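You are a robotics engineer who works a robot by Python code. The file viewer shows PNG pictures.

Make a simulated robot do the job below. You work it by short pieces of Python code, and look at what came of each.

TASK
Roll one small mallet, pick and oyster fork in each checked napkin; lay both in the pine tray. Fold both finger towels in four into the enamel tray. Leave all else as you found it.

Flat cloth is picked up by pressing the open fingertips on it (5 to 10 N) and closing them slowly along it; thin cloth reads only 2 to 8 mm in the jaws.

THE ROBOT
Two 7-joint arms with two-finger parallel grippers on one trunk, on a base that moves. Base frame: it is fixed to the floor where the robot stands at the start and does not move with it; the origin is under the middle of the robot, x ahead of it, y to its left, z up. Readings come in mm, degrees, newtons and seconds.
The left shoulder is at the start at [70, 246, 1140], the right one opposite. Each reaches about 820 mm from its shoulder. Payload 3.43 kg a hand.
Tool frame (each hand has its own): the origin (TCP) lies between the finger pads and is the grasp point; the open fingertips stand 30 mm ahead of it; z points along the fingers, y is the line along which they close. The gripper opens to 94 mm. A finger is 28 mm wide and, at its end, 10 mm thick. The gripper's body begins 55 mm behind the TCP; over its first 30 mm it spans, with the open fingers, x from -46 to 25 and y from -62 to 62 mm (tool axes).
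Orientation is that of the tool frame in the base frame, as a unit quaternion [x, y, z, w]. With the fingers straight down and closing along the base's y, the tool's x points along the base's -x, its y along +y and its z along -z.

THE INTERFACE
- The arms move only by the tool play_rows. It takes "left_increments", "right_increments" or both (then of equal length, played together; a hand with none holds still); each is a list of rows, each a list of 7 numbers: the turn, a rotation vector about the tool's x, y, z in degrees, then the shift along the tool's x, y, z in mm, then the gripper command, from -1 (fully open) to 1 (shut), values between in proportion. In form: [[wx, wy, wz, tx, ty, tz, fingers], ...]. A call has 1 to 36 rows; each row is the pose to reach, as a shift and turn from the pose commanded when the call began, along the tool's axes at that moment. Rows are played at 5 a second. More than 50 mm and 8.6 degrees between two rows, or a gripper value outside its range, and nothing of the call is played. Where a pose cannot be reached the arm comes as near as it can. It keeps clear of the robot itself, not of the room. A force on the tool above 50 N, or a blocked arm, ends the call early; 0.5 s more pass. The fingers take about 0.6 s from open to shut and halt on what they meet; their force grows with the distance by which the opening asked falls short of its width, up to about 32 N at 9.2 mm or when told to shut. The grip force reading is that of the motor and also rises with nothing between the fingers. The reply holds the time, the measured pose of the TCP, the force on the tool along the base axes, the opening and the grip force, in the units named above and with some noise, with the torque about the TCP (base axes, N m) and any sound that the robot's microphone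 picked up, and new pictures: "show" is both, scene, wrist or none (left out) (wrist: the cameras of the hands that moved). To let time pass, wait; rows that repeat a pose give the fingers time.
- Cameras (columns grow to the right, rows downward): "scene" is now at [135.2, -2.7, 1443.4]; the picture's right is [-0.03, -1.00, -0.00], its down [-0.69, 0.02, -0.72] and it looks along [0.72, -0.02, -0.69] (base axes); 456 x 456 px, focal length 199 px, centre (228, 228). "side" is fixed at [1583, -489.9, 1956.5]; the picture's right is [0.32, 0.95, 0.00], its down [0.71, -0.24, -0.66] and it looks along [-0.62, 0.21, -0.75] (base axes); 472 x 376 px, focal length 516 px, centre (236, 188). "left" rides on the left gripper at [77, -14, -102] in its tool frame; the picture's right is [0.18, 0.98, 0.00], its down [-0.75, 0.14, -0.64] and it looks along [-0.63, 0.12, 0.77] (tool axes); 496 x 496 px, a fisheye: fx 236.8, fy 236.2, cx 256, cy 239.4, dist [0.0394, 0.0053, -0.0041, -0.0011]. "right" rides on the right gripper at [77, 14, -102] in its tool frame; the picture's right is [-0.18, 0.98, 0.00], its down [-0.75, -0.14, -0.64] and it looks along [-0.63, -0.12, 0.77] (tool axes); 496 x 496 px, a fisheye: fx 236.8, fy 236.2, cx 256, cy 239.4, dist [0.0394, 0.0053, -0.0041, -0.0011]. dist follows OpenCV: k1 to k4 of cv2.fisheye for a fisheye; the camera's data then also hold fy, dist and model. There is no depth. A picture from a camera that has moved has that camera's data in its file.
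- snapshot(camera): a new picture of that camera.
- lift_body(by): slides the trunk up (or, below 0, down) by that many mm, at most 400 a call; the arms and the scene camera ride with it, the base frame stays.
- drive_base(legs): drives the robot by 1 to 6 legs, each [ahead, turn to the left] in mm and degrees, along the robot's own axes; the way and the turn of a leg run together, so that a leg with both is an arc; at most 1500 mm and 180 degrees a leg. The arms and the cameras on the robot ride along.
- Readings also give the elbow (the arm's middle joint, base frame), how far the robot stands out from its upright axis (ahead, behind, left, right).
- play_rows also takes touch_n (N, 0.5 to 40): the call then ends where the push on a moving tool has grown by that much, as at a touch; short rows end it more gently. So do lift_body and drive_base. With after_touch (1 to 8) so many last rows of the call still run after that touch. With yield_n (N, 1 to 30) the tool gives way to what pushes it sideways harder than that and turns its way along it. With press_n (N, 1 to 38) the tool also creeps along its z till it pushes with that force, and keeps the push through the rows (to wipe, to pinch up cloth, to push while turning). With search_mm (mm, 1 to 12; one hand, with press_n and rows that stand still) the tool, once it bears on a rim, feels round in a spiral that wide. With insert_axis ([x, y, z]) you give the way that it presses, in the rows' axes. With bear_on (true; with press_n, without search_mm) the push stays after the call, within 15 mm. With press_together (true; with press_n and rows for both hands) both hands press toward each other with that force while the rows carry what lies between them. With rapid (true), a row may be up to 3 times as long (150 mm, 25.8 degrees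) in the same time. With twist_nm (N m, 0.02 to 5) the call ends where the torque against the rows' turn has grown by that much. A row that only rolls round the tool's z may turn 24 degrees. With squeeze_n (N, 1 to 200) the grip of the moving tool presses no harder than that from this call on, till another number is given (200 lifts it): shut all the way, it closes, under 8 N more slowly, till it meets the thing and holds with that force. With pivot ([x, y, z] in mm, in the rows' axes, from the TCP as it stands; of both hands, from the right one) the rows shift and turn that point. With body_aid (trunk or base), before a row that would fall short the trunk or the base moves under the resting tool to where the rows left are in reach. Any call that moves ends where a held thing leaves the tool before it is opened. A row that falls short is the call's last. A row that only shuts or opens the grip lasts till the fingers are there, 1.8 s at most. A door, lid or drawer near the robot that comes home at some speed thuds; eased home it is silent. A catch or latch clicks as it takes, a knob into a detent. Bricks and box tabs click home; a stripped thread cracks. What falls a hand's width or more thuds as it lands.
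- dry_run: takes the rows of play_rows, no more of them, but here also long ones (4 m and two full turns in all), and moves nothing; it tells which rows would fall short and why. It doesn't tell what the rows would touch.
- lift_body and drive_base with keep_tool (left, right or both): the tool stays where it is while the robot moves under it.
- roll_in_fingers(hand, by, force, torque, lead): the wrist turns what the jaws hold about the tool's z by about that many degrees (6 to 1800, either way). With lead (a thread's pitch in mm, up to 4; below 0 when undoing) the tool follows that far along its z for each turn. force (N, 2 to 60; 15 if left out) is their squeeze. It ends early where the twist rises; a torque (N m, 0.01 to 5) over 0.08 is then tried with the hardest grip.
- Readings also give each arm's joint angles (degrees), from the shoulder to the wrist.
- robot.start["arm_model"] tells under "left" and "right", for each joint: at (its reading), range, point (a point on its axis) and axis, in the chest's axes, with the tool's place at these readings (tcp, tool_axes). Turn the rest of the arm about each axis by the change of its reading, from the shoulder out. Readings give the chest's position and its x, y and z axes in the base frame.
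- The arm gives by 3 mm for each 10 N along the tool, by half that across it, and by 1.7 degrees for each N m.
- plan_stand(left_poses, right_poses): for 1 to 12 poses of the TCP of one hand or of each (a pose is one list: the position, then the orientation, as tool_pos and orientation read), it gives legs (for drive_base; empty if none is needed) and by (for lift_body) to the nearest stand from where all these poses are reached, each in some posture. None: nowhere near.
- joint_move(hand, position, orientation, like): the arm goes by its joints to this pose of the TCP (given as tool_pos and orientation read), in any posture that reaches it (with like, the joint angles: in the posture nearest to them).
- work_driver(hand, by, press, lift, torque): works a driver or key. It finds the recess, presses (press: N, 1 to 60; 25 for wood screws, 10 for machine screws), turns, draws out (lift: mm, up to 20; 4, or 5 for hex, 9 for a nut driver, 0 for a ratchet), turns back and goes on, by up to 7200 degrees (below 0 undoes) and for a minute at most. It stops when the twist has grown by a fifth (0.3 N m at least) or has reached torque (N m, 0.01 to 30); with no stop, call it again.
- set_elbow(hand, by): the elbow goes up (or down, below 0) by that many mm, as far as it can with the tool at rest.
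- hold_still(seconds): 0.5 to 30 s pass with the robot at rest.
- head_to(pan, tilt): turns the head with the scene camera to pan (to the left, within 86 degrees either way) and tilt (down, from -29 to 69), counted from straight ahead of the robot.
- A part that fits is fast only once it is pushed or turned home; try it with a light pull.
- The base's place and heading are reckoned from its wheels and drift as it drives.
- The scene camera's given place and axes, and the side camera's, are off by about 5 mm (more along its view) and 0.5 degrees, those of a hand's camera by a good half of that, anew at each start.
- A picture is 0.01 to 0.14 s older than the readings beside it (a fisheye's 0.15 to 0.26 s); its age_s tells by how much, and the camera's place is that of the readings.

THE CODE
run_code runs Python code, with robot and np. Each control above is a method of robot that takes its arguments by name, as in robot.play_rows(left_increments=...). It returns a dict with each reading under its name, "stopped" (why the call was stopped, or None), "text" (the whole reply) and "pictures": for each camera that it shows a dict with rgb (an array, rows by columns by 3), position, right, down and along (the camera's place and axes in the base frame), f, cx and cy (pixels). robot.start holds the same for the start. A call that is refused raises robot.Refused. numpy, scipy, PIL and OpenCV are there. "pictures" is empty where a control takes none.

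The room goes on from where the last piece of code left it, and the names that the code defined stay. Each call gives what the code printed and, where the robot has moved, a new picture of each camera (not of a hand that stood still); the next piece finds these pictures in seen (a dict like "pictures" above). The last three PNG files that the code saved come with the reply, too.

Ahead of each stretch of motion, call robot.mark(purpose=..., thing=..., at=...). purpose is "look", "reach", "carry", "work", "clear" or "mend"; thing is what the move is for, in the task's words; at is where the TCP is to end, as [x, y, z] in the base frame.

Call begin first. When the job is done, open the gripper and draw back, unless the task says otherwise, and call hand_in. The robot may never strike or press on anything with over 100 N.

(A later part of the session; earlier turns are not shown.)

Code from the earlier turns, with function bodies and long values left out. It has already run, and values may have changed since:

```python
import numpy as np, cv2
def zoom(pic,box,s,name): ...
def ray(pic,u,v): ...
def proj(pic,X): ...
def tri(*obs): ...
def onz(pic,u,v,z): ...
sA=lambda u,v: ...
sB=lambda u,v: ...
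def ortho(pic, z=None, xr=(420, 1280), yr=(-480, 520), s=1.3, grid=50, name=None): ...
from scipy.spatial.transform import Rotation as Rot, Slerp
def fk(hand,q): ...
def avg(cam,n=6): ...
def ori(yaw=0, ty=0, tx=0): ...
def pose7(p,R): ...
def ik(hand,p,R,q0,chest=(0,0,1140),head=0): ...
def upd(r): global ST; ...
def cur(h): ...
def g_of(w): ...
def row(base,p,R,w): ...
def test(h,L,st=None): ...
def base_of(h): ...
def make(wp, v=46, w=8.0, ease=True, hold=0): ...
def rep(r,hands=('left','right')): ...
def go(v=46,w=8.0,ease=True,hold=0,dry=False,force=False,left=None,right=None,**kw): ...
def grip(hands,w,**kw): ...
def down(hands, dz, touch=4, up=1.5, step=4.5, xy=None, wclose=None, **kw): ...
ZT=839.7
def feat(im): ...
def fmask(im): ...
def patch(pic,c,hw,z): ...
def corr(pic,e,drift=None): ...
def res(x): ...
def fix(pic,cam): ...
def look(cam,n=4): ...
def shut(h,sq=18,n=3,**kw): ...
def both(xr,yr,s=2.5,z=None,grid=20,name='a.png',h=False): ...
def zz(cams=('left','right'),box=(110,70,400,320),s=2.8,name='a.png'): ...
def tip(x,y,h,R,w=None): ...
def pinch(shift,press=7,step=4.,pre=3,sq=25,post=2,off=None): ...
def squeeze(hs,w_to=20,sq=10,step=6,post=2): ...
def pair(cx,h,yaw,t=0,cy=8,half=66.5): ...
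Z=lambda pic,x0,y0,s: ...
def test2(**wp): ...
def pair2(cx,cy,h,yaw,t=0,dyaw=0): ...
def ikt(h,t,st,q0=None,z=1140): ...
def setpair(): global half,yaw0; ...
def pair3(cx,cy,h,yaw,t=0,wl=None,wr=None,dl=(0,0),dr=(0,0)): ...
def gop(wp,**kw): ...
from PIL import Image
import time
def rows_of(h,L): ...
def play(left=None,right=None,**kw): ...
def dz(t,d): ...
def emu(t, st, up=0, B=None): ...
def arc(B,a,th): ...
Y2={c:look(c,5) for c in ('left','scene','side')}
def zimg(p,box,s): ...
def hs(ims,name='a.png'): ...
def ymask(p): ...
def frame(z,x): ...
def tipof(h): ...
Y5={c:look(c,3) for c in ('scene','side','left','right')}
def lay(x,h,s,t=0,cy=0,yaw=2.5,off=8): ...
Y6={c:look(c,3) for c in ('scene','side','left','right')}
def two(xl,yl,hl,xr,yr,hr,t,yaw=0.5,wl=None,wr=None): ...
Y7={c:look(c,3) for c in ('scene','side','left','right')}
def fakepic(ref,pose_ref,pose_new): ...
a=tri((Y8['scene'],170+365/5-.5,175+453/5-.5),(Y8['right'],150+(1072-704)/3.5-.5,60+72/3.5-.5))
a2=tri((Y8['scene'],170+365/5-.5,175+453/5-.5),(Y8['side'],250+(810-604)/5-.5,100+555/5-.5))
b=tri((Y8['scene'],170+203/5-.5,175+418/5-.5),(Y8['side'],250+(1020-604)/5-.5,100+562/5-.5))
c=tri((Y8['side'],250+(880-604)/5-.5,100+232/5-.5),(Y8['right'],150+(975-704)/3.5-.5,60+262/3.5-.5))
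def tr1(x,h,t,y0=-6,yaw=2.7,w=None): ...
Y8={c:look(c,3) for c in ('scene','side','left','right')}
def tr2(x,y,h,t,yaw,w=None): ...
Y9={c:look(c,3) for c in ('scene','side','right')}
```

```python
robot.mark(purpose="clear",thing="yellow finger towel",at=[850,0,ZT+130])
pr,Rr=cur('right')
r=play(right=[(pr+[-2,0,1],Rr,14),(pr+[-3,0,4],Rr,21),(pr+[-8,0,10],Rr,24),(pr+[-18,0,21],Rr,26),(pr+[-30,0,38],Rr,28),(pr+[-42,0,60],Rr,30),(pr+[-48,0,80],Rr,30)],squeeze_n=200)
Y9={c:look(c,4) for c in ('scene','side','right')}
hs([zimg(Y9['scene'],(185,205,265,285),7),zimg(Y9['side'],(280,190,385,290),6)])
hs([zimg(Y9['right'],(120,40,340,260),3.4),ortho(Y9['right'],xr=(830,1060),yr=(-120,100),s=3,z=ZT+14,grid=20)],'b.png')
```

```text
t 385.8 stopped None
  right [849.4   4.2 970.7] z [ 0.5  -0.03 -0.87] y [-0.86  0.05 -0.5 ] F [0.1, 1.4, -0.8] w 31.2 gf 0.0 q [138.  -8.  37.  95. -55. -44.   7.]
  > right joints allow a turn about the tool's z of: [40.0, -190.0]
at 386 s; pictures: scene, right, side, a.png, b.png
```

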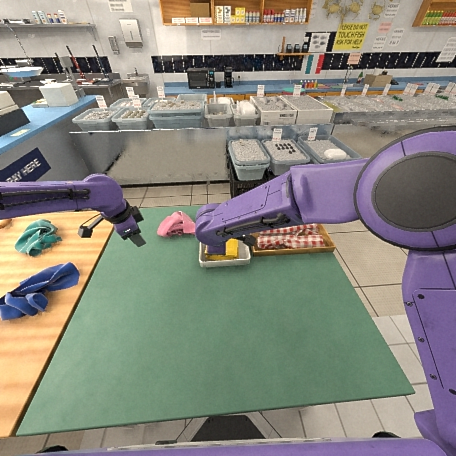

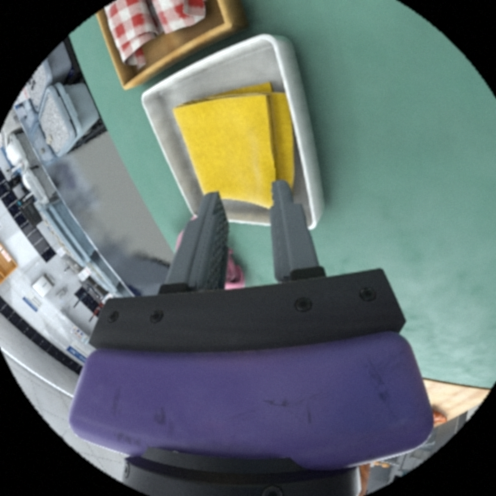

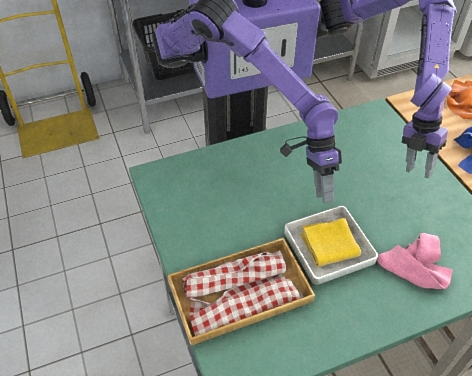

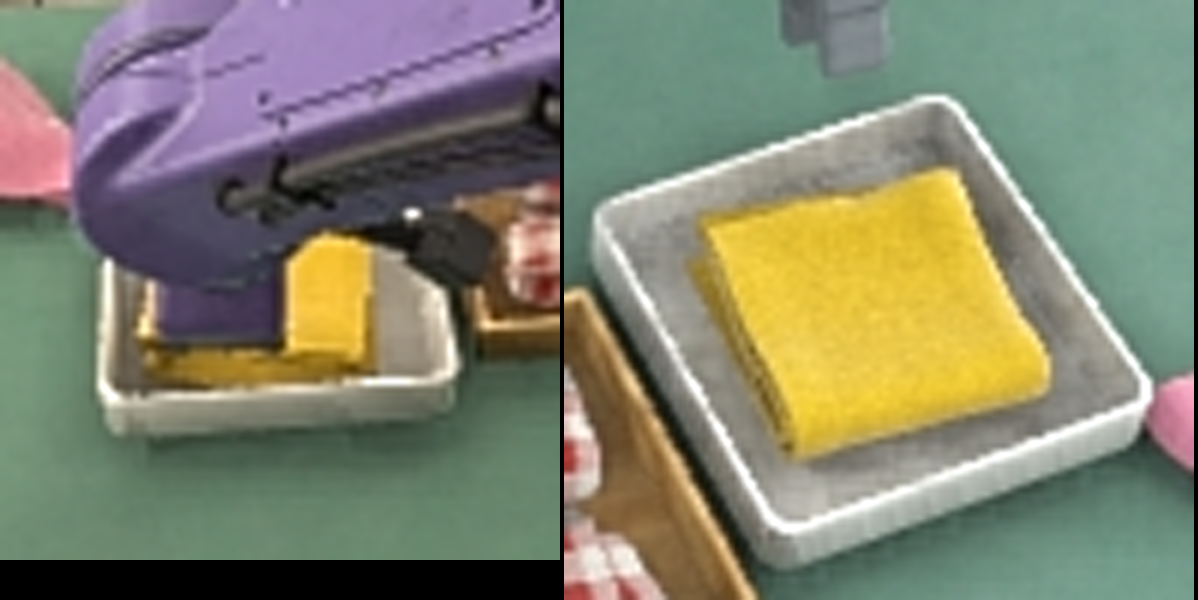

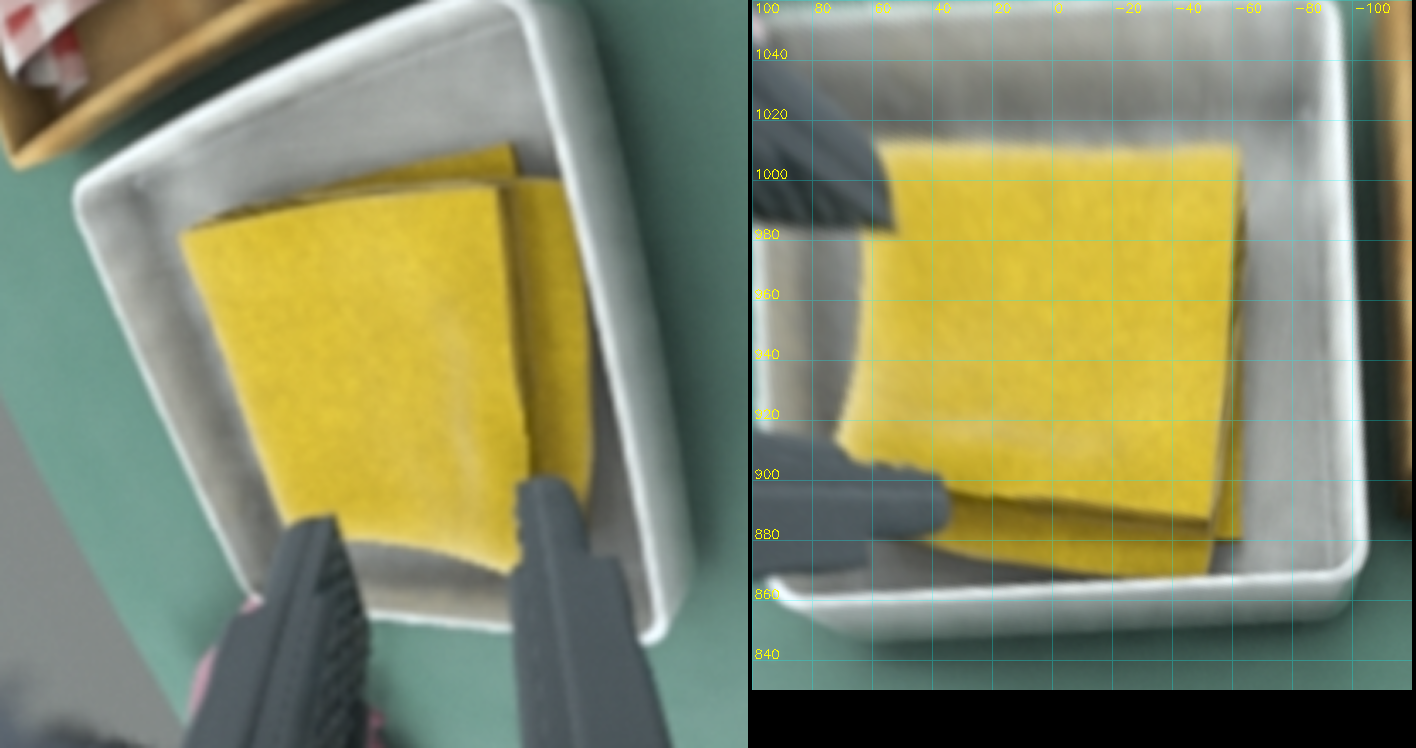

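```python
P0={c:look(c,8) for c in ('scene','side','left')}
hs([zimg(Y2['left'],(280,0,496,225),3.6),zimg(P0['left'],(220,170,360,280),5.5)])
hs([zimg(P0['side'],(370,225,462,300),9),zimg(Y8['scene'],(150,203,208,245),12)],'b.png')
```

```text
at 386 s; pictures: a.png, b.png
```

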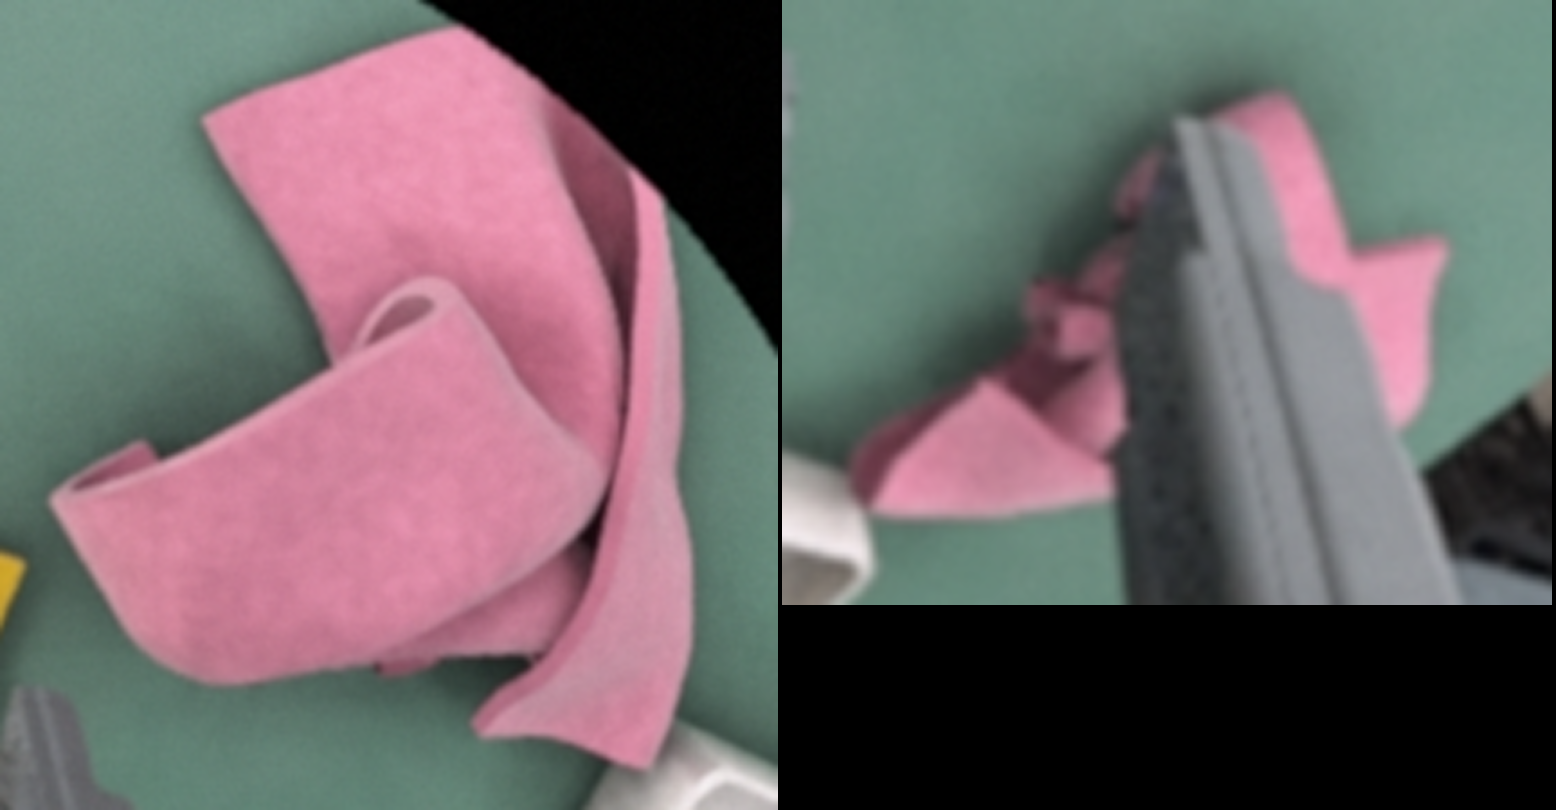

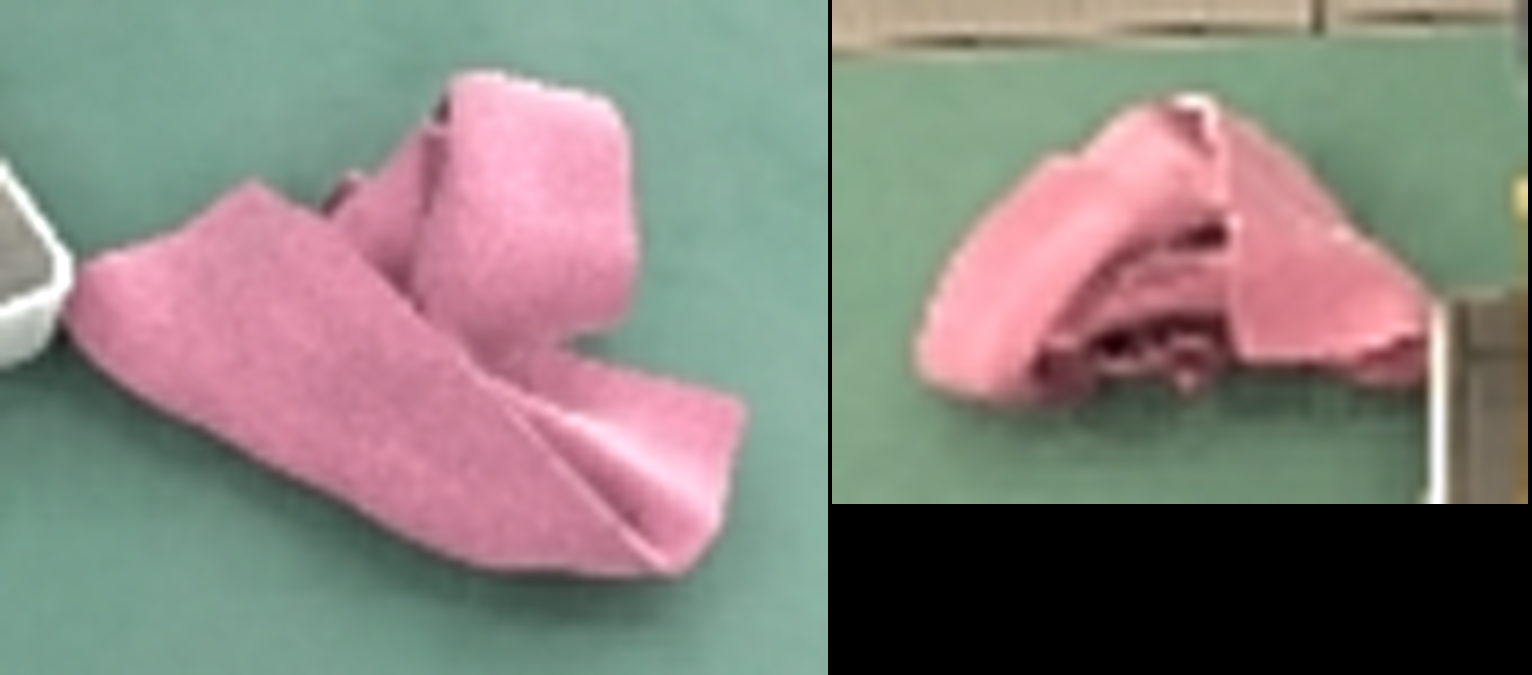

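```python
oY=lambda u,v:(Y2['left'],280+u/3.6-.5,v/3.6-.5)
oL=lambda u,v:(P0['left'],220+(u-782)/5.5-.5,170+v/5.5-.5)
oS=lambda u,v:(P0['side'],370+u/9-.5,225+v/9-.5)
oC=lambda u,v:(Y8['scene'],150+(u-832)/12-.5,203+v/12-.5)
F=tri(oY(476,728),oL(985,381));print('F',F,tri(oY(476,728),oL(985,381),oC(1245,358)),tri(oY(476,728),oS(255,180)))
G=tri(oY(650,768),oL(868,510));print('G',G)
def onplane(o1,o2,ob):
    o,d1=ray(*o1);_,d2=ray(*o2);n=np.cross(d1,d2);q,e=ray(*ob);return (q+e*((o-q)@n)/(e@n)).round(1)
print('long edge')
for uv in ((500,700),(540,665),(580,612),(605,540),(622,440),(633,330)):
    print(onplane(oS(255,180),oS(480,372),oY(*uv)),onplane(oC(1245,358),oC(1228,215),oY(*uv)),onplane(oL(985,381),oL(1112,467),oY(*uv)))
print('short edge')
for uv in ((520,738),(560,738),(610,752)):
    print(onplane(oL(985,381),oL(905,455),oY(*uv)),onplane(oC(1245,358),oC(1330,358),oY(*uv)))
print('E',tri(oY(203,120),oL(1447,242)))
print('loop top',tri(oY(430,280),oS(632,322)),tri(oY(230,683),oS(462,75)),tri(oY(50,497),oS(612,100)))
```

```text
F (array([1005.6,  152.8,  866.2]), [0.6, 0.6]) (array([1006.6,  150.3,  864.2]), [1.6, 1.8, 1.9]) (array([1007.4,  154.8,  868.9]), [1.1, 1.1])
G (array([1013.4,   92.8,  866.3]), [0.5, 0.5])
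long edge
[1015.3  154.7  871.9] [1013.9  149.7  866.1] [1015.8  156.6  874.2]
[1027.1  154.2  877.7] [1026.6  151.7  874.8] [1028.4  161.4  885.8]
[1041.4  155.4  882.4] [1041.3  154.3  881.3] [1041.8  160.3  887.9]
[1056.6  159.2  884.1] [1056.7  157.5  882.1] [1057.1  146.5  869.7]
[1075.3  165.5  884. ] [1076.1  161.8  879.5] [1086.1  109.9  817.8]
[1095.   172.4  883.7] [1097.2  166.4  876.3] [1150.3   26.5  699.2]
short edge
[1006.8  137.4  865. ] [1006.7  136.8  864.3]
[1009.9  123.   862.2] [1009.6  121.6  860.8]
[1011.5  103.1  861.1] [1010.9  100.4  858.6]
E (array([1103.5,  252.2,  848. ]), [0.8, 0.8])
loop top (array([1087.1,  217.1,  883.8]), [4.4, 4.4]) (array([1002.9,  221.6,  882.2]), [0.0, 0.0]) (array([1023.2,  262.2,  875.6]), [2.4, 2.4])
at 386 s; pictures: none, as the robot has not moved
```

```python
RF=ori(-90,55)
def lowf(x,y,h,R,w):
    # pose with the lower finger's inner tip edge at (x,y,h)
    yv=R[:,1] if R[2,1]>0 else -R[:,1]
    return (np.array([x,y,ZT+h])+yv*w/2-30*R[:,2],R,w)
robot.mark(purpose="reach",thing="pink finger towel",at=[float(v) for v in lowf(1024,136,15,RF,44)[0]])
r=go(left=[tip(925,190,85,ori(-78,38),44),lowf(982,137,22,RF,44)],right=[tip(810,-60,125,ori(88,14),36),tip(760,-130,130,ori(90,0,12),40)],v=40,w=7)
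P1={c:look(c,5) for c in ('scene','side','left')}
hs([zimg(P1['left'],(150,60,420,300),3.3),zimg(P1['side'],(345,195,462,300),5.5)])
```

```text
t 388.3 stopped None
  left [970.6 136.1 897.2] z [ 0.82  0.   -0.57] y [0.57 0.   0.82] F [0.6, 2.9, -2.9] w 42.9 gf 0.0 q [ 116.   14.   30.   92. -135.  -43.   46.]
  right [ 760.  -136.8  998.8] z [-0.    0.21 -0.98] y [-1. -0. -0.] F [-0.1, 0.4, -0.1] w 40.2 gf 0.1 q [139.  36.  41. 112. -30. -65. -25.]
  > left joints allow a turn about the tool's z of: [110.0, -200.0]
  > right joints allow a turn about the tool's z of: [260.0, -170.0]
at 388 s; pictures: scene, right, left, side, a.png
```

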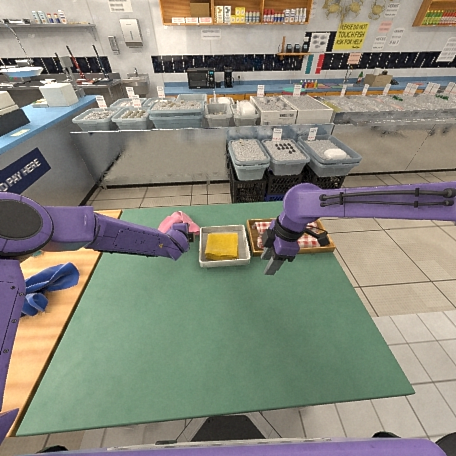

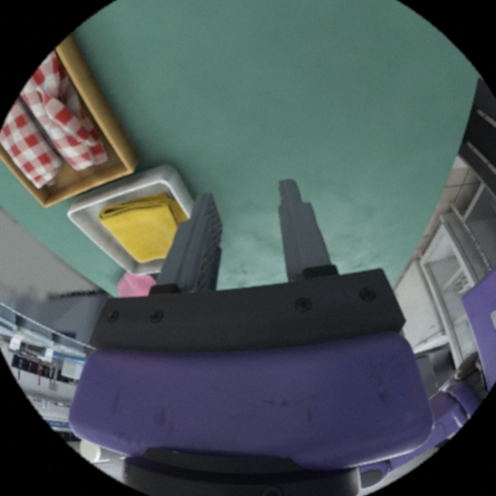

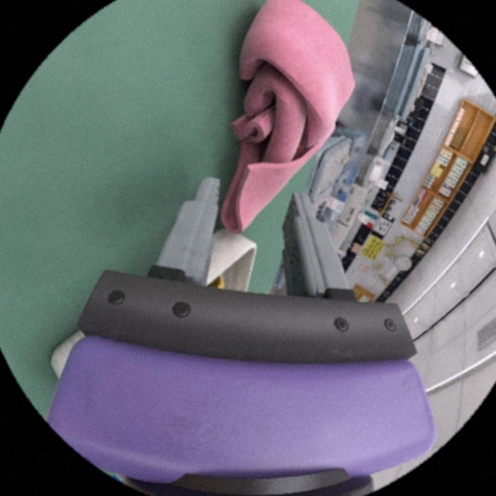

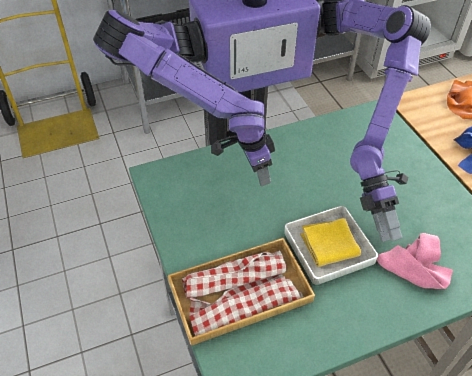

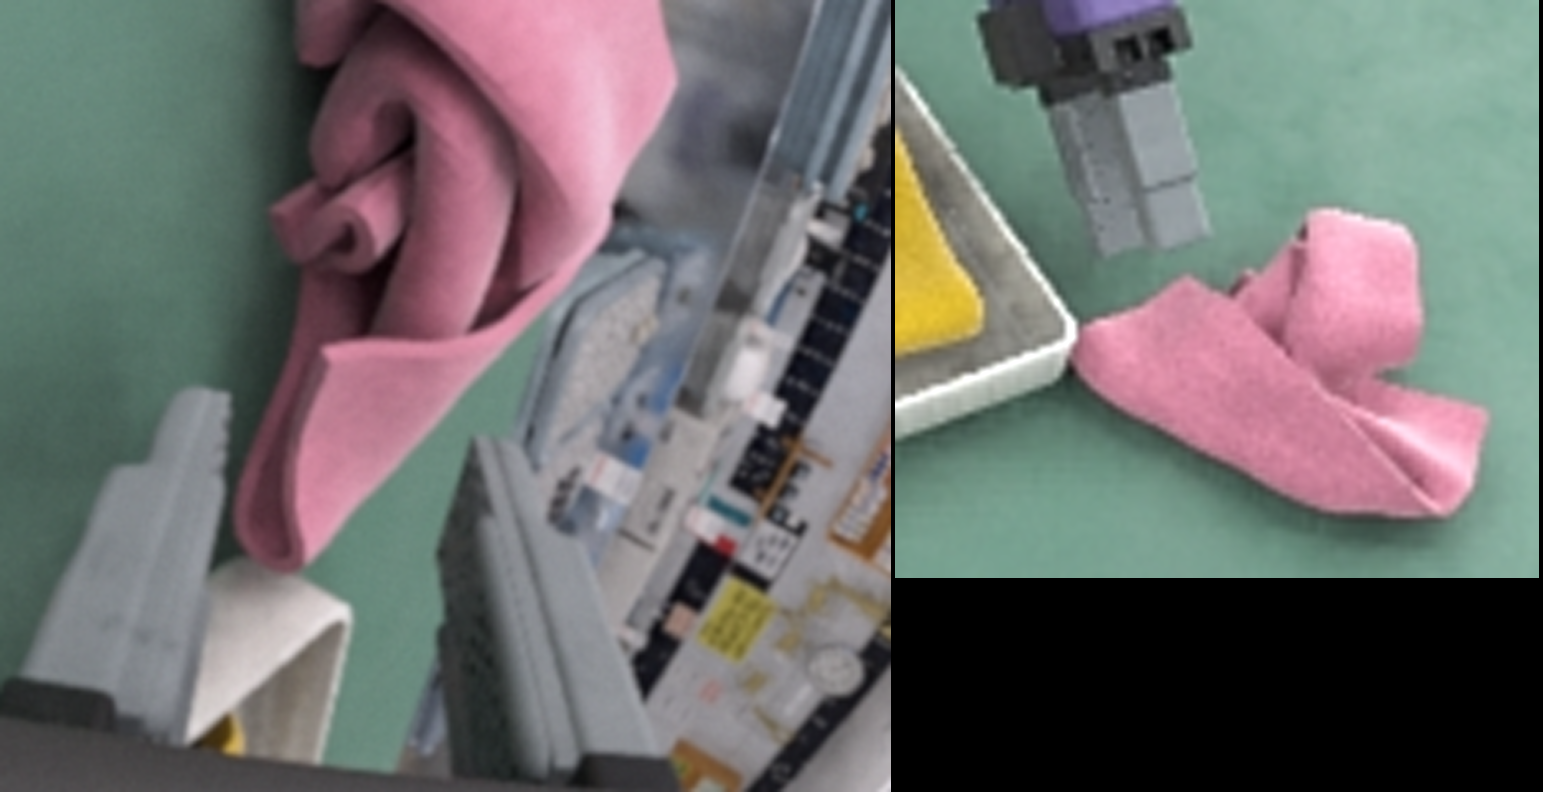

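```python
oN=lambda u,v:(P1['left'],150+u/3.3-.5,60+v/3.3-.5)
F2=tri(oN(327,349),oY(476,728),oL(985,381));print(F2)
print('edge',onplane(oY(476,728),oY(560,738),oN(310,410)),onplane(oY(476,728),oY(560,738),oN(297,470)))
print('lower layer edge',[onz(P1['left'],150+u/3.3-.5,60+v/3.3-.5,ZT+2).round(1) for u,v in ((300,290),(283,380),(255,450))])
assert np.linalg.norm(F2[0]-F[0])<4
r=go(left=[lowf(998,135,15.5,RF,44),lowf(1024,135,14.5,RF,44)],v=12,touch_n=5)
P2=look('left',4)
hs([zimg(P2,(150,60,420,300),3.3)])
```

```text
(array([1005.6,  152.1,  865.6]), [0.7, 0.4, 1.0])
edge [1007.5  136.   862.9] [1010.1  118.9  860.7]
lower layer edge [array([1026.8,  152.3,  841.7]), array([1026. ,  129.2,  841.7]), array([1018.8,  111.9,  841.7])]
t 390.5 stopped None
  left [1012.   136.1  889. ] z [ 0.82  0.   -0.57] y [0.57 0.   0.82] F [0.0, 0.1, -0.2] w 42.9 gf 0.1 q [ 112.    9.   28.   79. -132.  -35.   40.]
  > left joints allow a turn about the tool's z of: [120.0, -210.0]
at 390 s; pictures: scene, left, side, a.png
```

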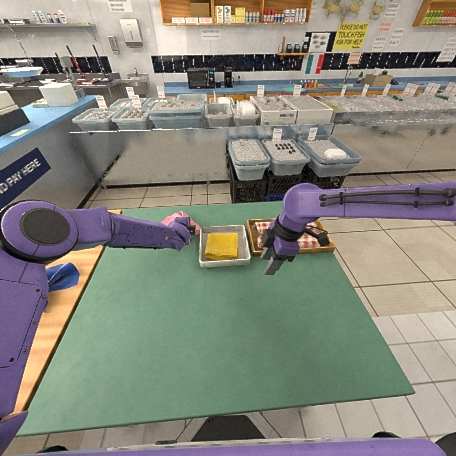

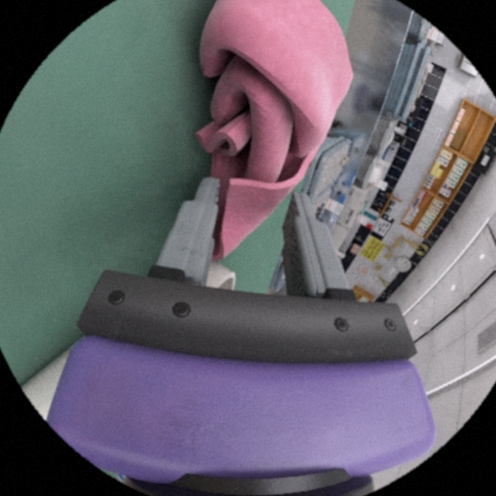

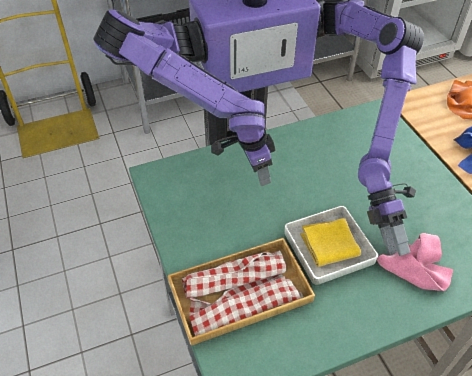

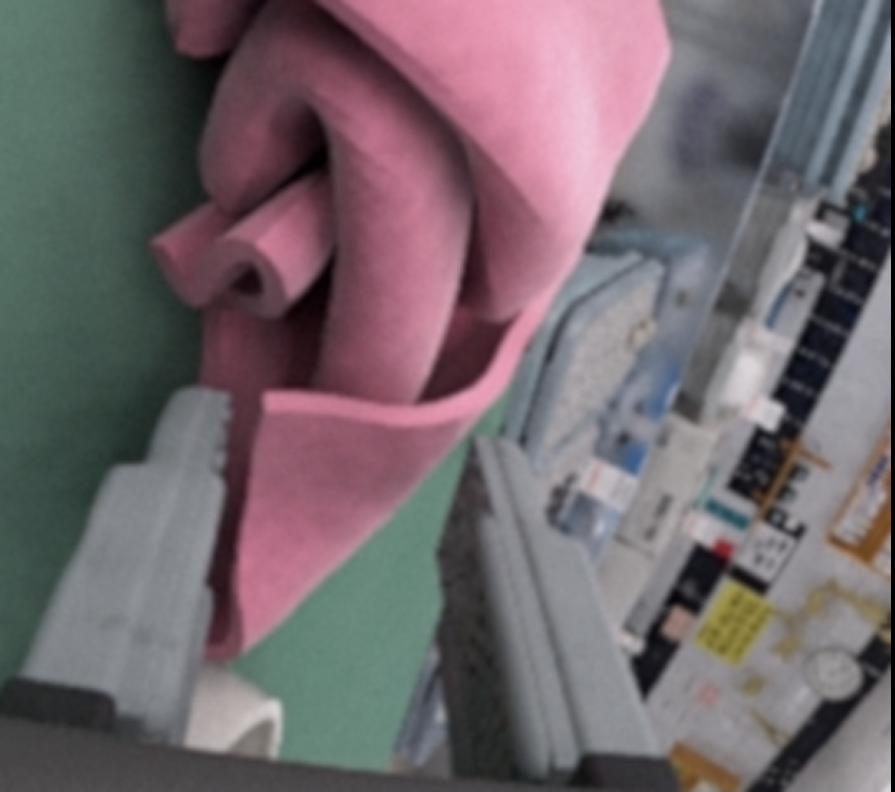

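```python
pl,Rl=cur('left')
def toolpt(pic,u,v,xt,h='left'):
    p,R=cur(h);o,d=ray(pic,u,v);o=R.T@(o-p);d=R.T@d
    return (o+d*(xt-o[0])/d[0]).round(1)
for xt in (14,16,18,20,22): print(xt,toolpt(P2,150+264/3.3-.5,60+400/3.3-.5,xt))
print('tip corner',toolpt(P2,150+231/3.3-.5,60+392/3.3-.5,14))
print('F before',Rl.T@(F2[0]-pl))
s=look('side',6);c=look('scene',6)
hs([zimg(s,(365,215,462,300),8),zimg(c,(150,203,215,255),11)])
```

```text
14 [ 14.  -15.7  22.7]
16 [ 16.  -15.5  18.7]
18 [ 18.  -15.4  14.6]
20 [ 20.  -15.3  10.6]
22 [ 22.  -15.2   6.6]
tip corner [ 14.  -21.5  23.8]
F before [ 16.02327129 -22.80546564   8.22712064]
at 390 s; pictures: a.png
```

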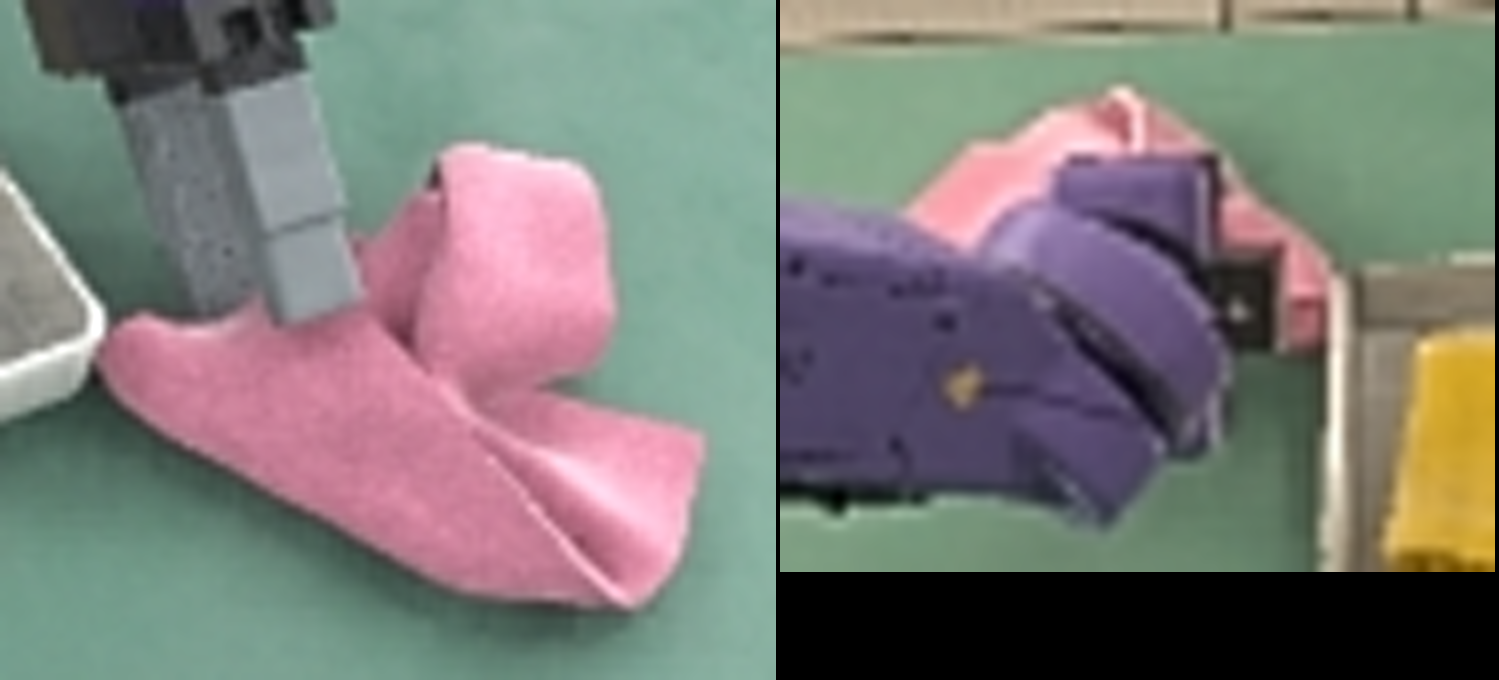

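```python
L=[lowf(1025,135,19,RF,40),lowf(1025.5,135,24,RF,33),lowf(1026,135,29,RF,25),lowf(1026,135,33,RF,17),lowf(1026,135,36,RF,9),lowf(1026,135,37,RF,3)]
L+=[(L[-1][0],RF,0)]
r=play(left=L,squeeze_n=25)
P2=look('left',4);s=look('side',4)
hs([zimg(P2,(150,60,420,300),3.3),zimg(s,(365,205,462,300),7)])
```

```text
t 392.3 stopped None
  left [1002.2  134.4  895.3] z [ 0.82  0.   -0.57] y [ 0.57 -0.    0.82] F [0.5, 0.0, 0.0] w 2.6 gf 32.2 q [ 113.   10.   29.   83. -132.  -37.   42.]
  > left joints allow a turn about the tool's z of: [110.0, -200.0]
at 392 s; pictures: scene, left, side, a.png
```

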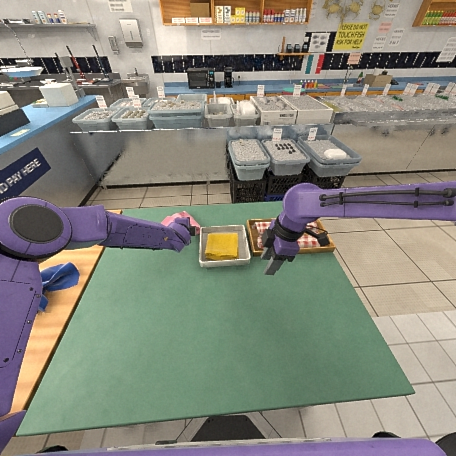

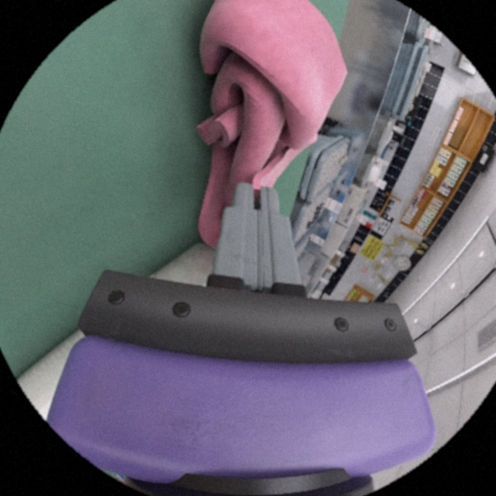

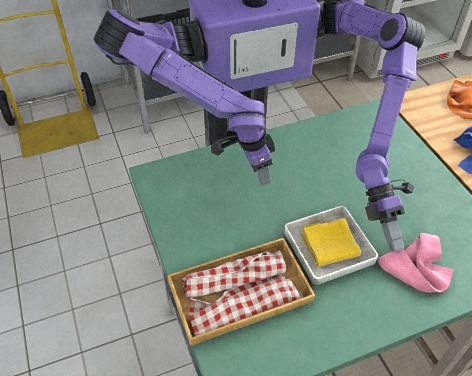

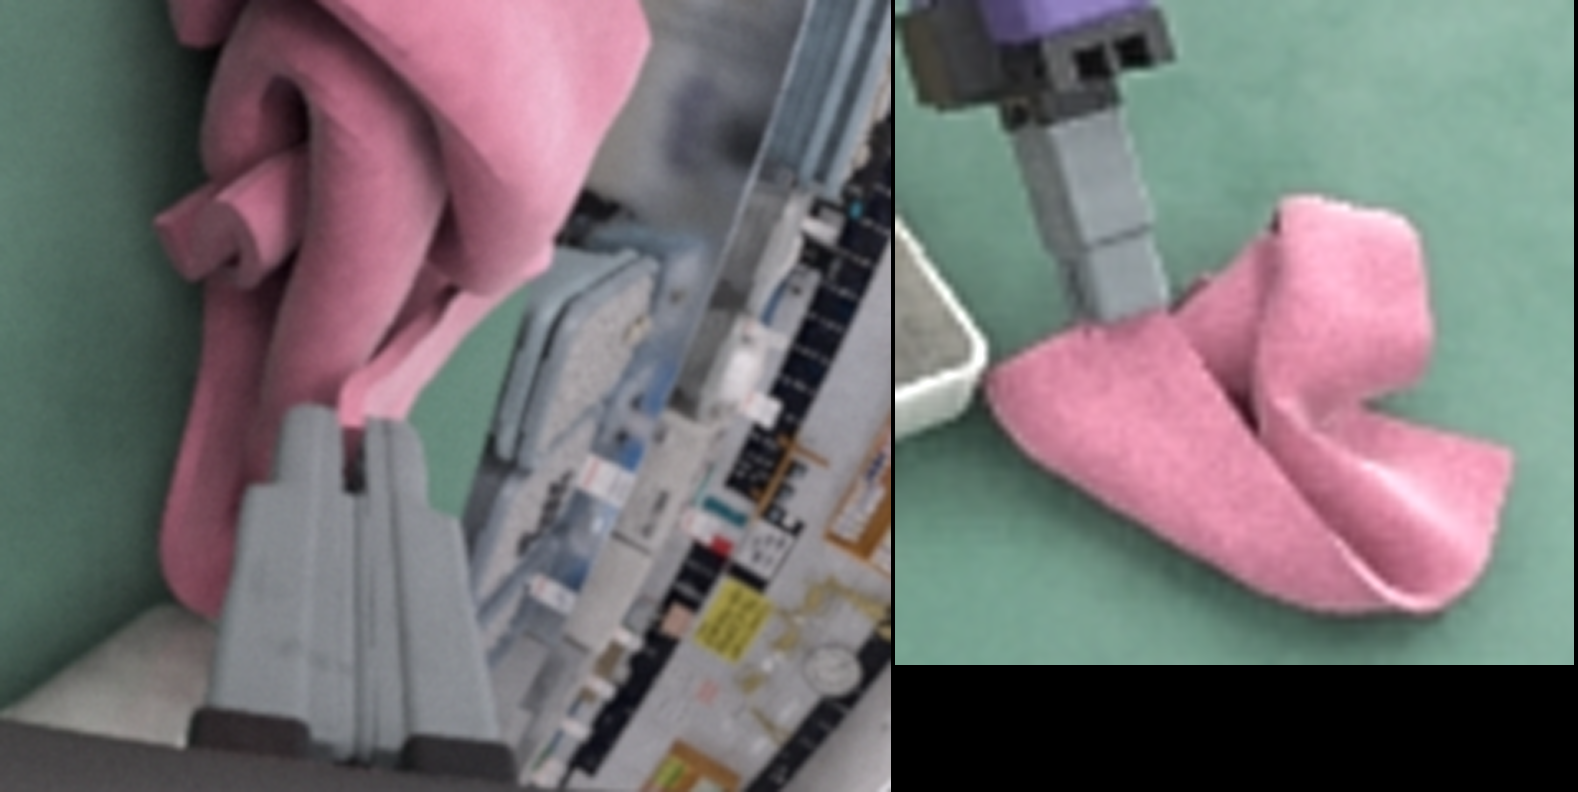

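```python
robot.mark(purpose="carry",thing="pink finger towel, lifted by a corner to fall open",at=[760,110,1238])
r=go(left=[tip(1038,160,95,ori(-90,50)),tip(1030,200,220,ori(-90,38)),tip(940,205,340,ori(-90,20)),tip(830,150,368,ori(-90,5)),tip(760,110,368,ori(-90,0))],v=34)
time.sleep(2.4)
```

```text
t 396.4 stopped None
  left [ 759.4  110.8 1237.6] z [ 0.  0. -1.] y [ 1. -0.  0.] F [0.5, -3.5, 2.6] w 2.6 gf 32.4 q [ 158.   18.   45.   85.    8. -111.  -14.]
  > left joints allow a turn about the tool's z of: [220.0, -200.0]
at 396 s; pictures: scene, left, side
```

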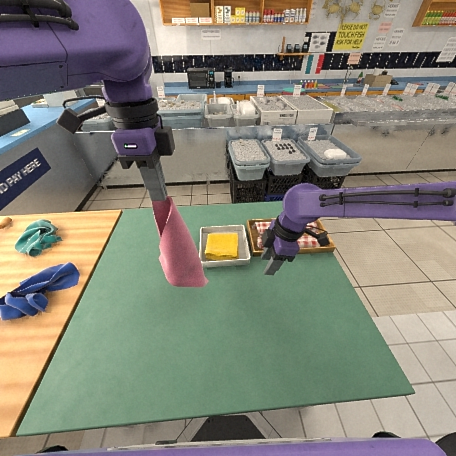

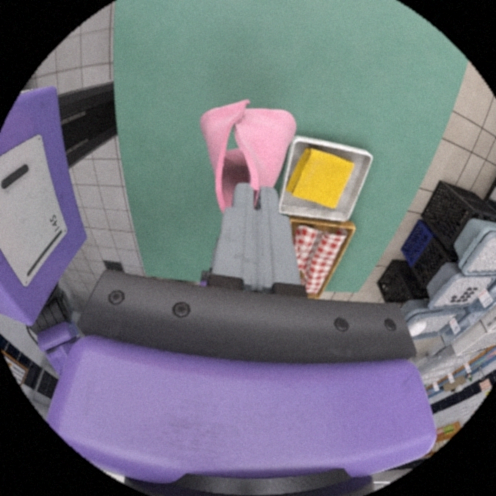

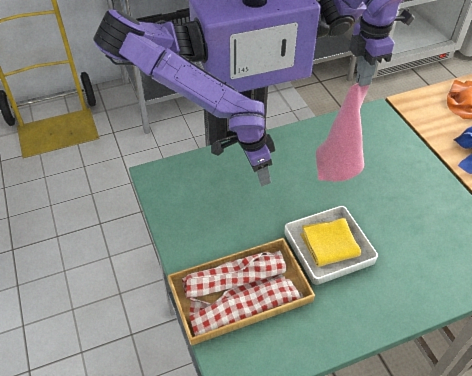

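```python
time.sleep(1.5)
P3={c:look(c,4) for c in ('scene','side','left')}
hs([zimg(P3['scene'],(130,185,225,315),7),zimg(P3['side'],(310,60,395,185),7)])
hs([zimg(P3['left'],(185,65,325,225),6)],'b.png')
```

```text
at 400 s; pictures: a.png, b.png
```

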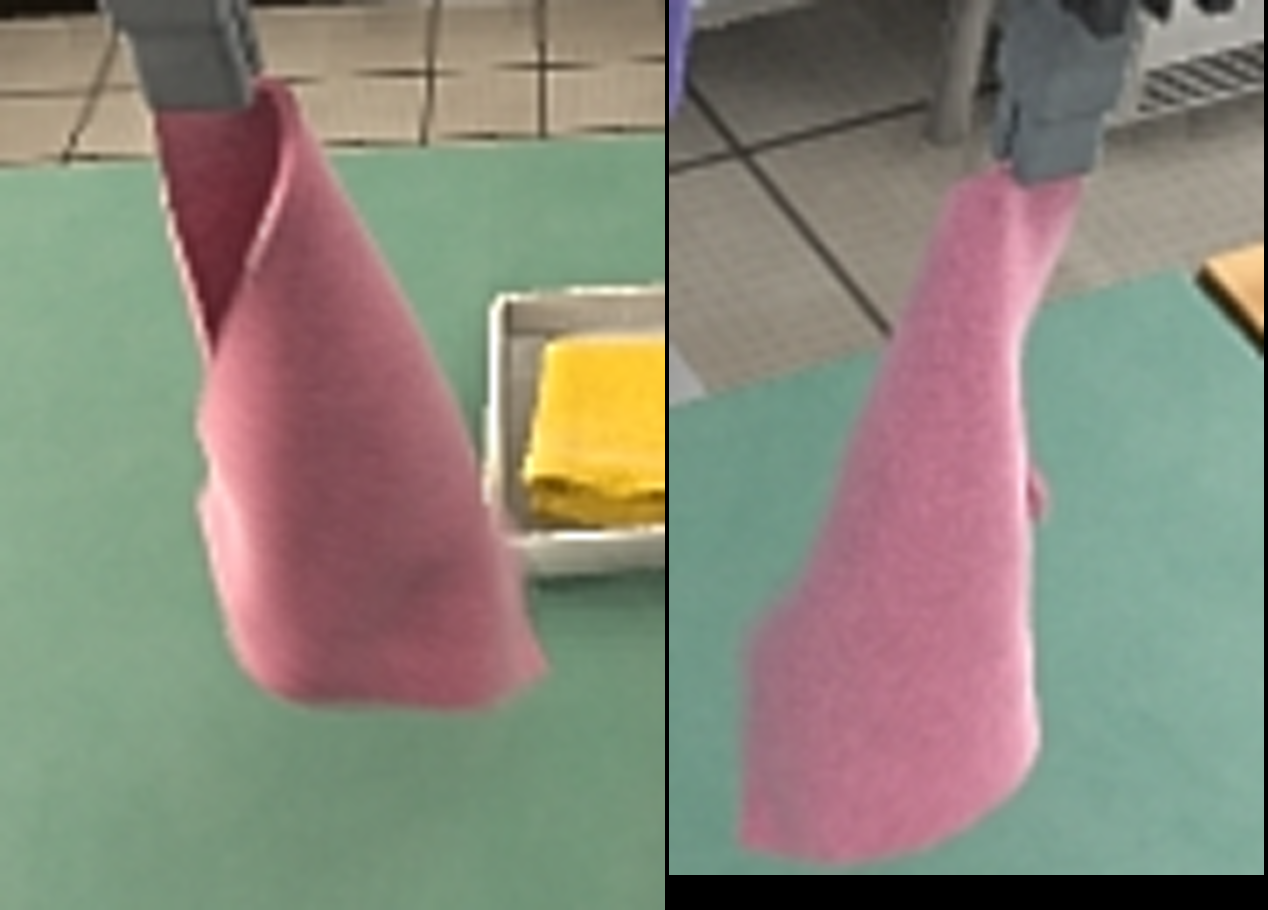

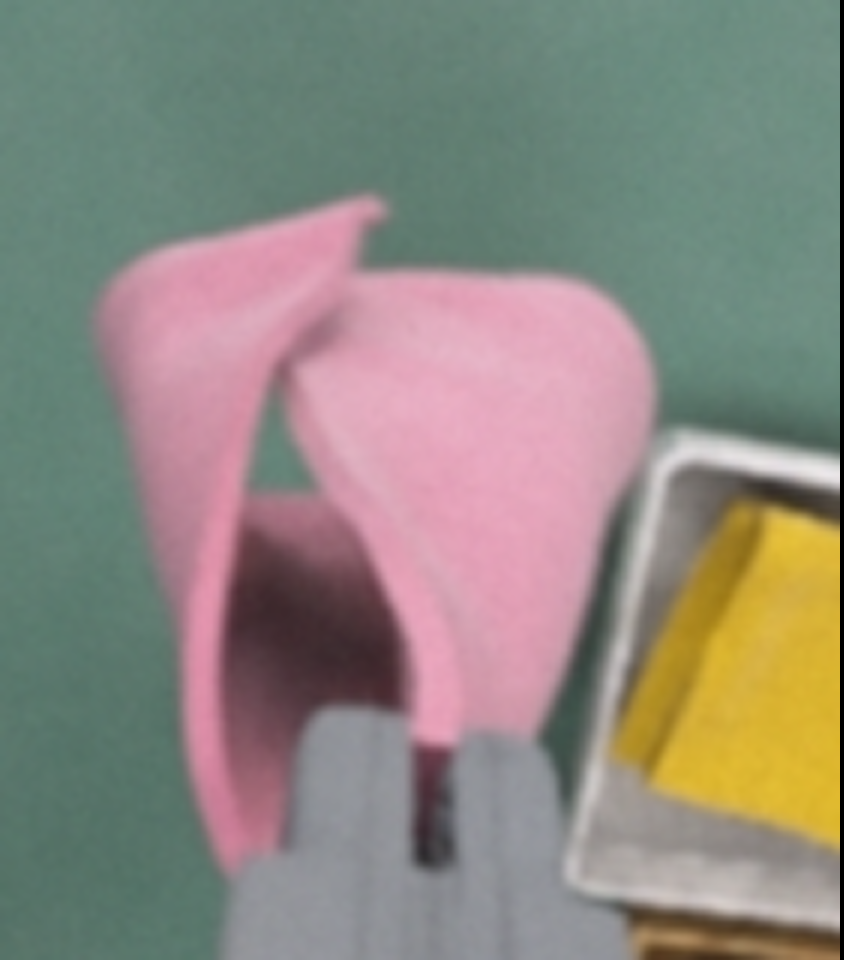

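```python
qL=lambda u,v:(P3['left'],185+u/6-.5,65+v/6-.5)
qS=lambda u,v:(P3['side'],310+(u-669)/7-.5,60+v/7-.5)
qC=lambda u,v:(P3['scene'],130+u/7-.5,185+v/7-.5)
tp=tipof('left');print(tp)
for uv in ((1046,495),(1038,522),(1035,470)): print('side',uv,tri(qL(382,205),qS(*uv)))
for uv in ((200,497),(200,430),(205,530)): print('scene',uv,tri(qL(382,205),qC(*uv)))
print('D',tri(qS(742,846),qC(546,668)))
print('far lobe',tri(qL(640,330),qS(1036,750)))
print('near lobe',tri(qL(105,310),qC(265,685)))
def onsph(ob,c,R):
    o,d=ray(*ob);b=(o-c)@d;return (o+d*(-b+np.sqrt(b*b-((o-c)@(o-c)-R*R)))).round(1)
for R_ in (215,222,230): print(R_,onsph(qL(382,205),tp+[0,5,0],R_),onsph(qL(300,220),tp+[0,5,0],R_+1),onsph(qL(200,245),tp+[0,5,0],R_+5),'other',onsph(qL(360,272),tp+[0,5,0],R_),onsph(qL(500,275),tp+[0,5,0],R_+3))
```

```text
[ 759.52735757  110.84225246 1207.60030009]
side (1046, 495) (array([ 748.7,  154.5, 1037.9]), [4.6, 4.6])
side (1038, 522) (array([ 748.9,  153.3, 1024.9]), [5.0, 5.0])
side (1035, 470) (array([ 746.4,  152.9, 1047.3]), [1.1, 1.1])
scene (200, 497) (array([ 746.7,  150.6, 1046.9]), [1.8, 1.8])
scene (200, 430) (array([ 749.7,  149.2, 1075.2]), [7.1, 7.1])
scene (205, 530) (array([ 745.4,  150.6, 1031.3]), [0.3, 0.3])
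D (array([767.1,  43. , 898. ]), [2.2, 2.2])
far lobe (array([815.4, 128.7, 974.3]), [3.9, 3.9])
near lobe (array([ 689.5,  119.6, 1021.1]), [2.0, 2.0])
215 [745.4 146.3 995.2] [727.8 139.8 995.3] [706.1 130.6 994.7] other [743.2 129.7 993.7] [775.  134.5 990.9]
222 [745.3 145.4 988. ] [727.4 138.9 988.1] [705.2 129.5 987.6] other [743.1 128.5 986.6] [775.5 133.4 983.9]
230 [745.3 144.5 979.8] [726.9 137.8 980. ] [704.2 128.2 979.5] other [743.  127.2 978.5] [776.2 132.3 975.8]
at 400 s; pictures: none, as the robot has not moved
```

```python
th=-125
Rz=Rot.from_euler('z',th,degrees=True).as_matrix()
newtp=np.array([735,100,tp[2]])
H2=newtp+Rz@(np.array([746,151,1035.])-tp)
ee=Rz@np.array([-.25,-.3,.92]);uu=Rot.from_euler('z',th+15,degrees=True).as_matrix()@np.array([-.85,-.47,-.28])
RG=frame(uu,-ee)
pg=H2-17*RG[:,0]+20*RG[:,2]-30*RG[:,2]
pre=pg-70*RG[:,2]
print(H2,RG,pg,pre)
Rmid=Slerp([0,1],Rot.from_matrix([cur('right')[1],RG]))(.5).as_matrix()
robot.mark(purpose="reach",thing="second corner of the pink finger towel",at=[float(x) for x in pg])
r=go(left=[(newtp*0.5+tp*0.5+[0,0,30],ori(-90+th/2),None),(newtp+[0,0,30],ori(-90+th),None)],right=[((cur('right')[0]+pre)/2+[5,-30,10],Rmid,40),(pre,RG,36)],w=6)
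```

```text
[ 775.65427454   88.04742488 1035.        ] [[ 0.08535293 -0.98509824 -0.1493196 ]
 [-0.26671872 -0.16698746  0.94919772]
 [-0.9599875  -0.04119047 -0.27699701]] [ 775.69647074   83.08966594 1054.08975761] [ 786.14884282   16.6458255  1073.47954836]
t 405.4 stopped None
  left [ 734.9   99.9 1237.2] z [-0. -0. -1.] y [-0.58 -0.82  0.  ] F [0.1, -2.9, 2.7] w 2.4 gf 32.5 q [ 134.   31.   83.   89.   -2. -134. -105.]
  right [ 786.2   16.5 1073.9] z [-0.15  0.95 -0.28] y [-0.99 -0.16 -0.04] F [-3.6, -0.9, 0.9] w 37.1 gf 0.1 q [100.  41.  76.  98.   5. -49. -75.]
  > left joints allow a turn about the tool's z of: [100.0, -320.0]
  > right joints allow a turn about the tool's z of: [280.0, -140.0]
at 405 s; pictures: scene, right, left, side
```

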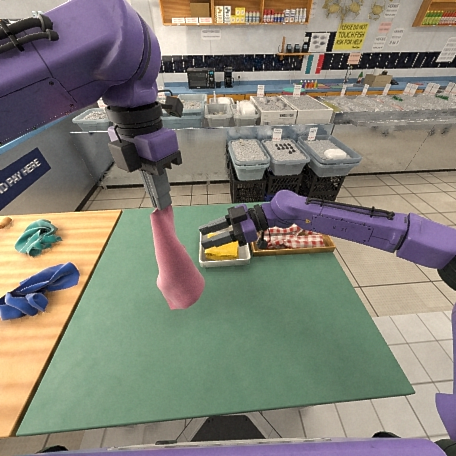

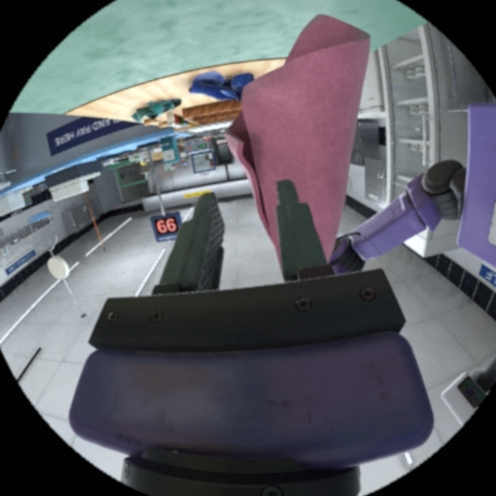

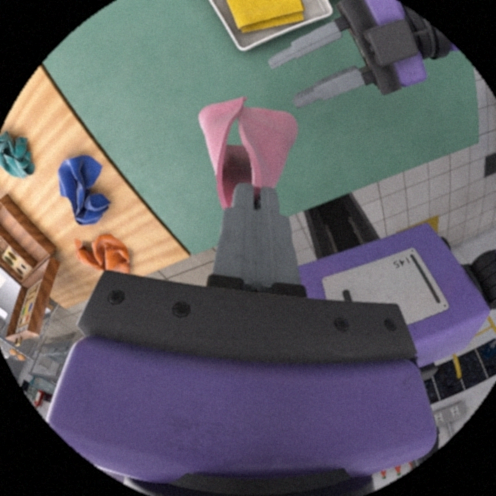

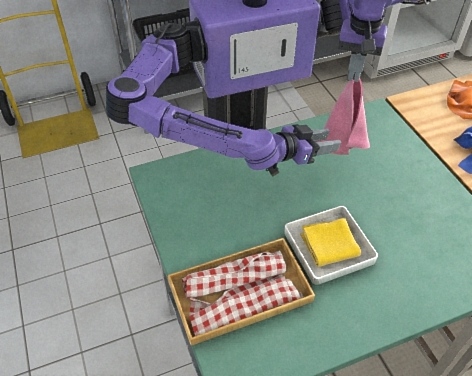

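```python
time.sleep(2.4)
P4={c:look(c,4) for c in ('scene','side','left','right')}
hs([zimg(P4['scene'],(130,175,270,315),5),zimg(P4['side'],(270,50,410,190),5)])
hs([zimg(P4['left'],(165,60,345,240),4),zimg(P4['right'],(130,60,370,300),3)],'b.png')
for c in P4: print(c,proj(P4[c],H2))
```

```text
scene [185.26418567 249.00444003]
side [343.26049464 142.93866368]
left [248.19972688  98.8973464 ]
right [247.97614326 152.00035625]
at 406 s; pictures: a.png, b.png
```

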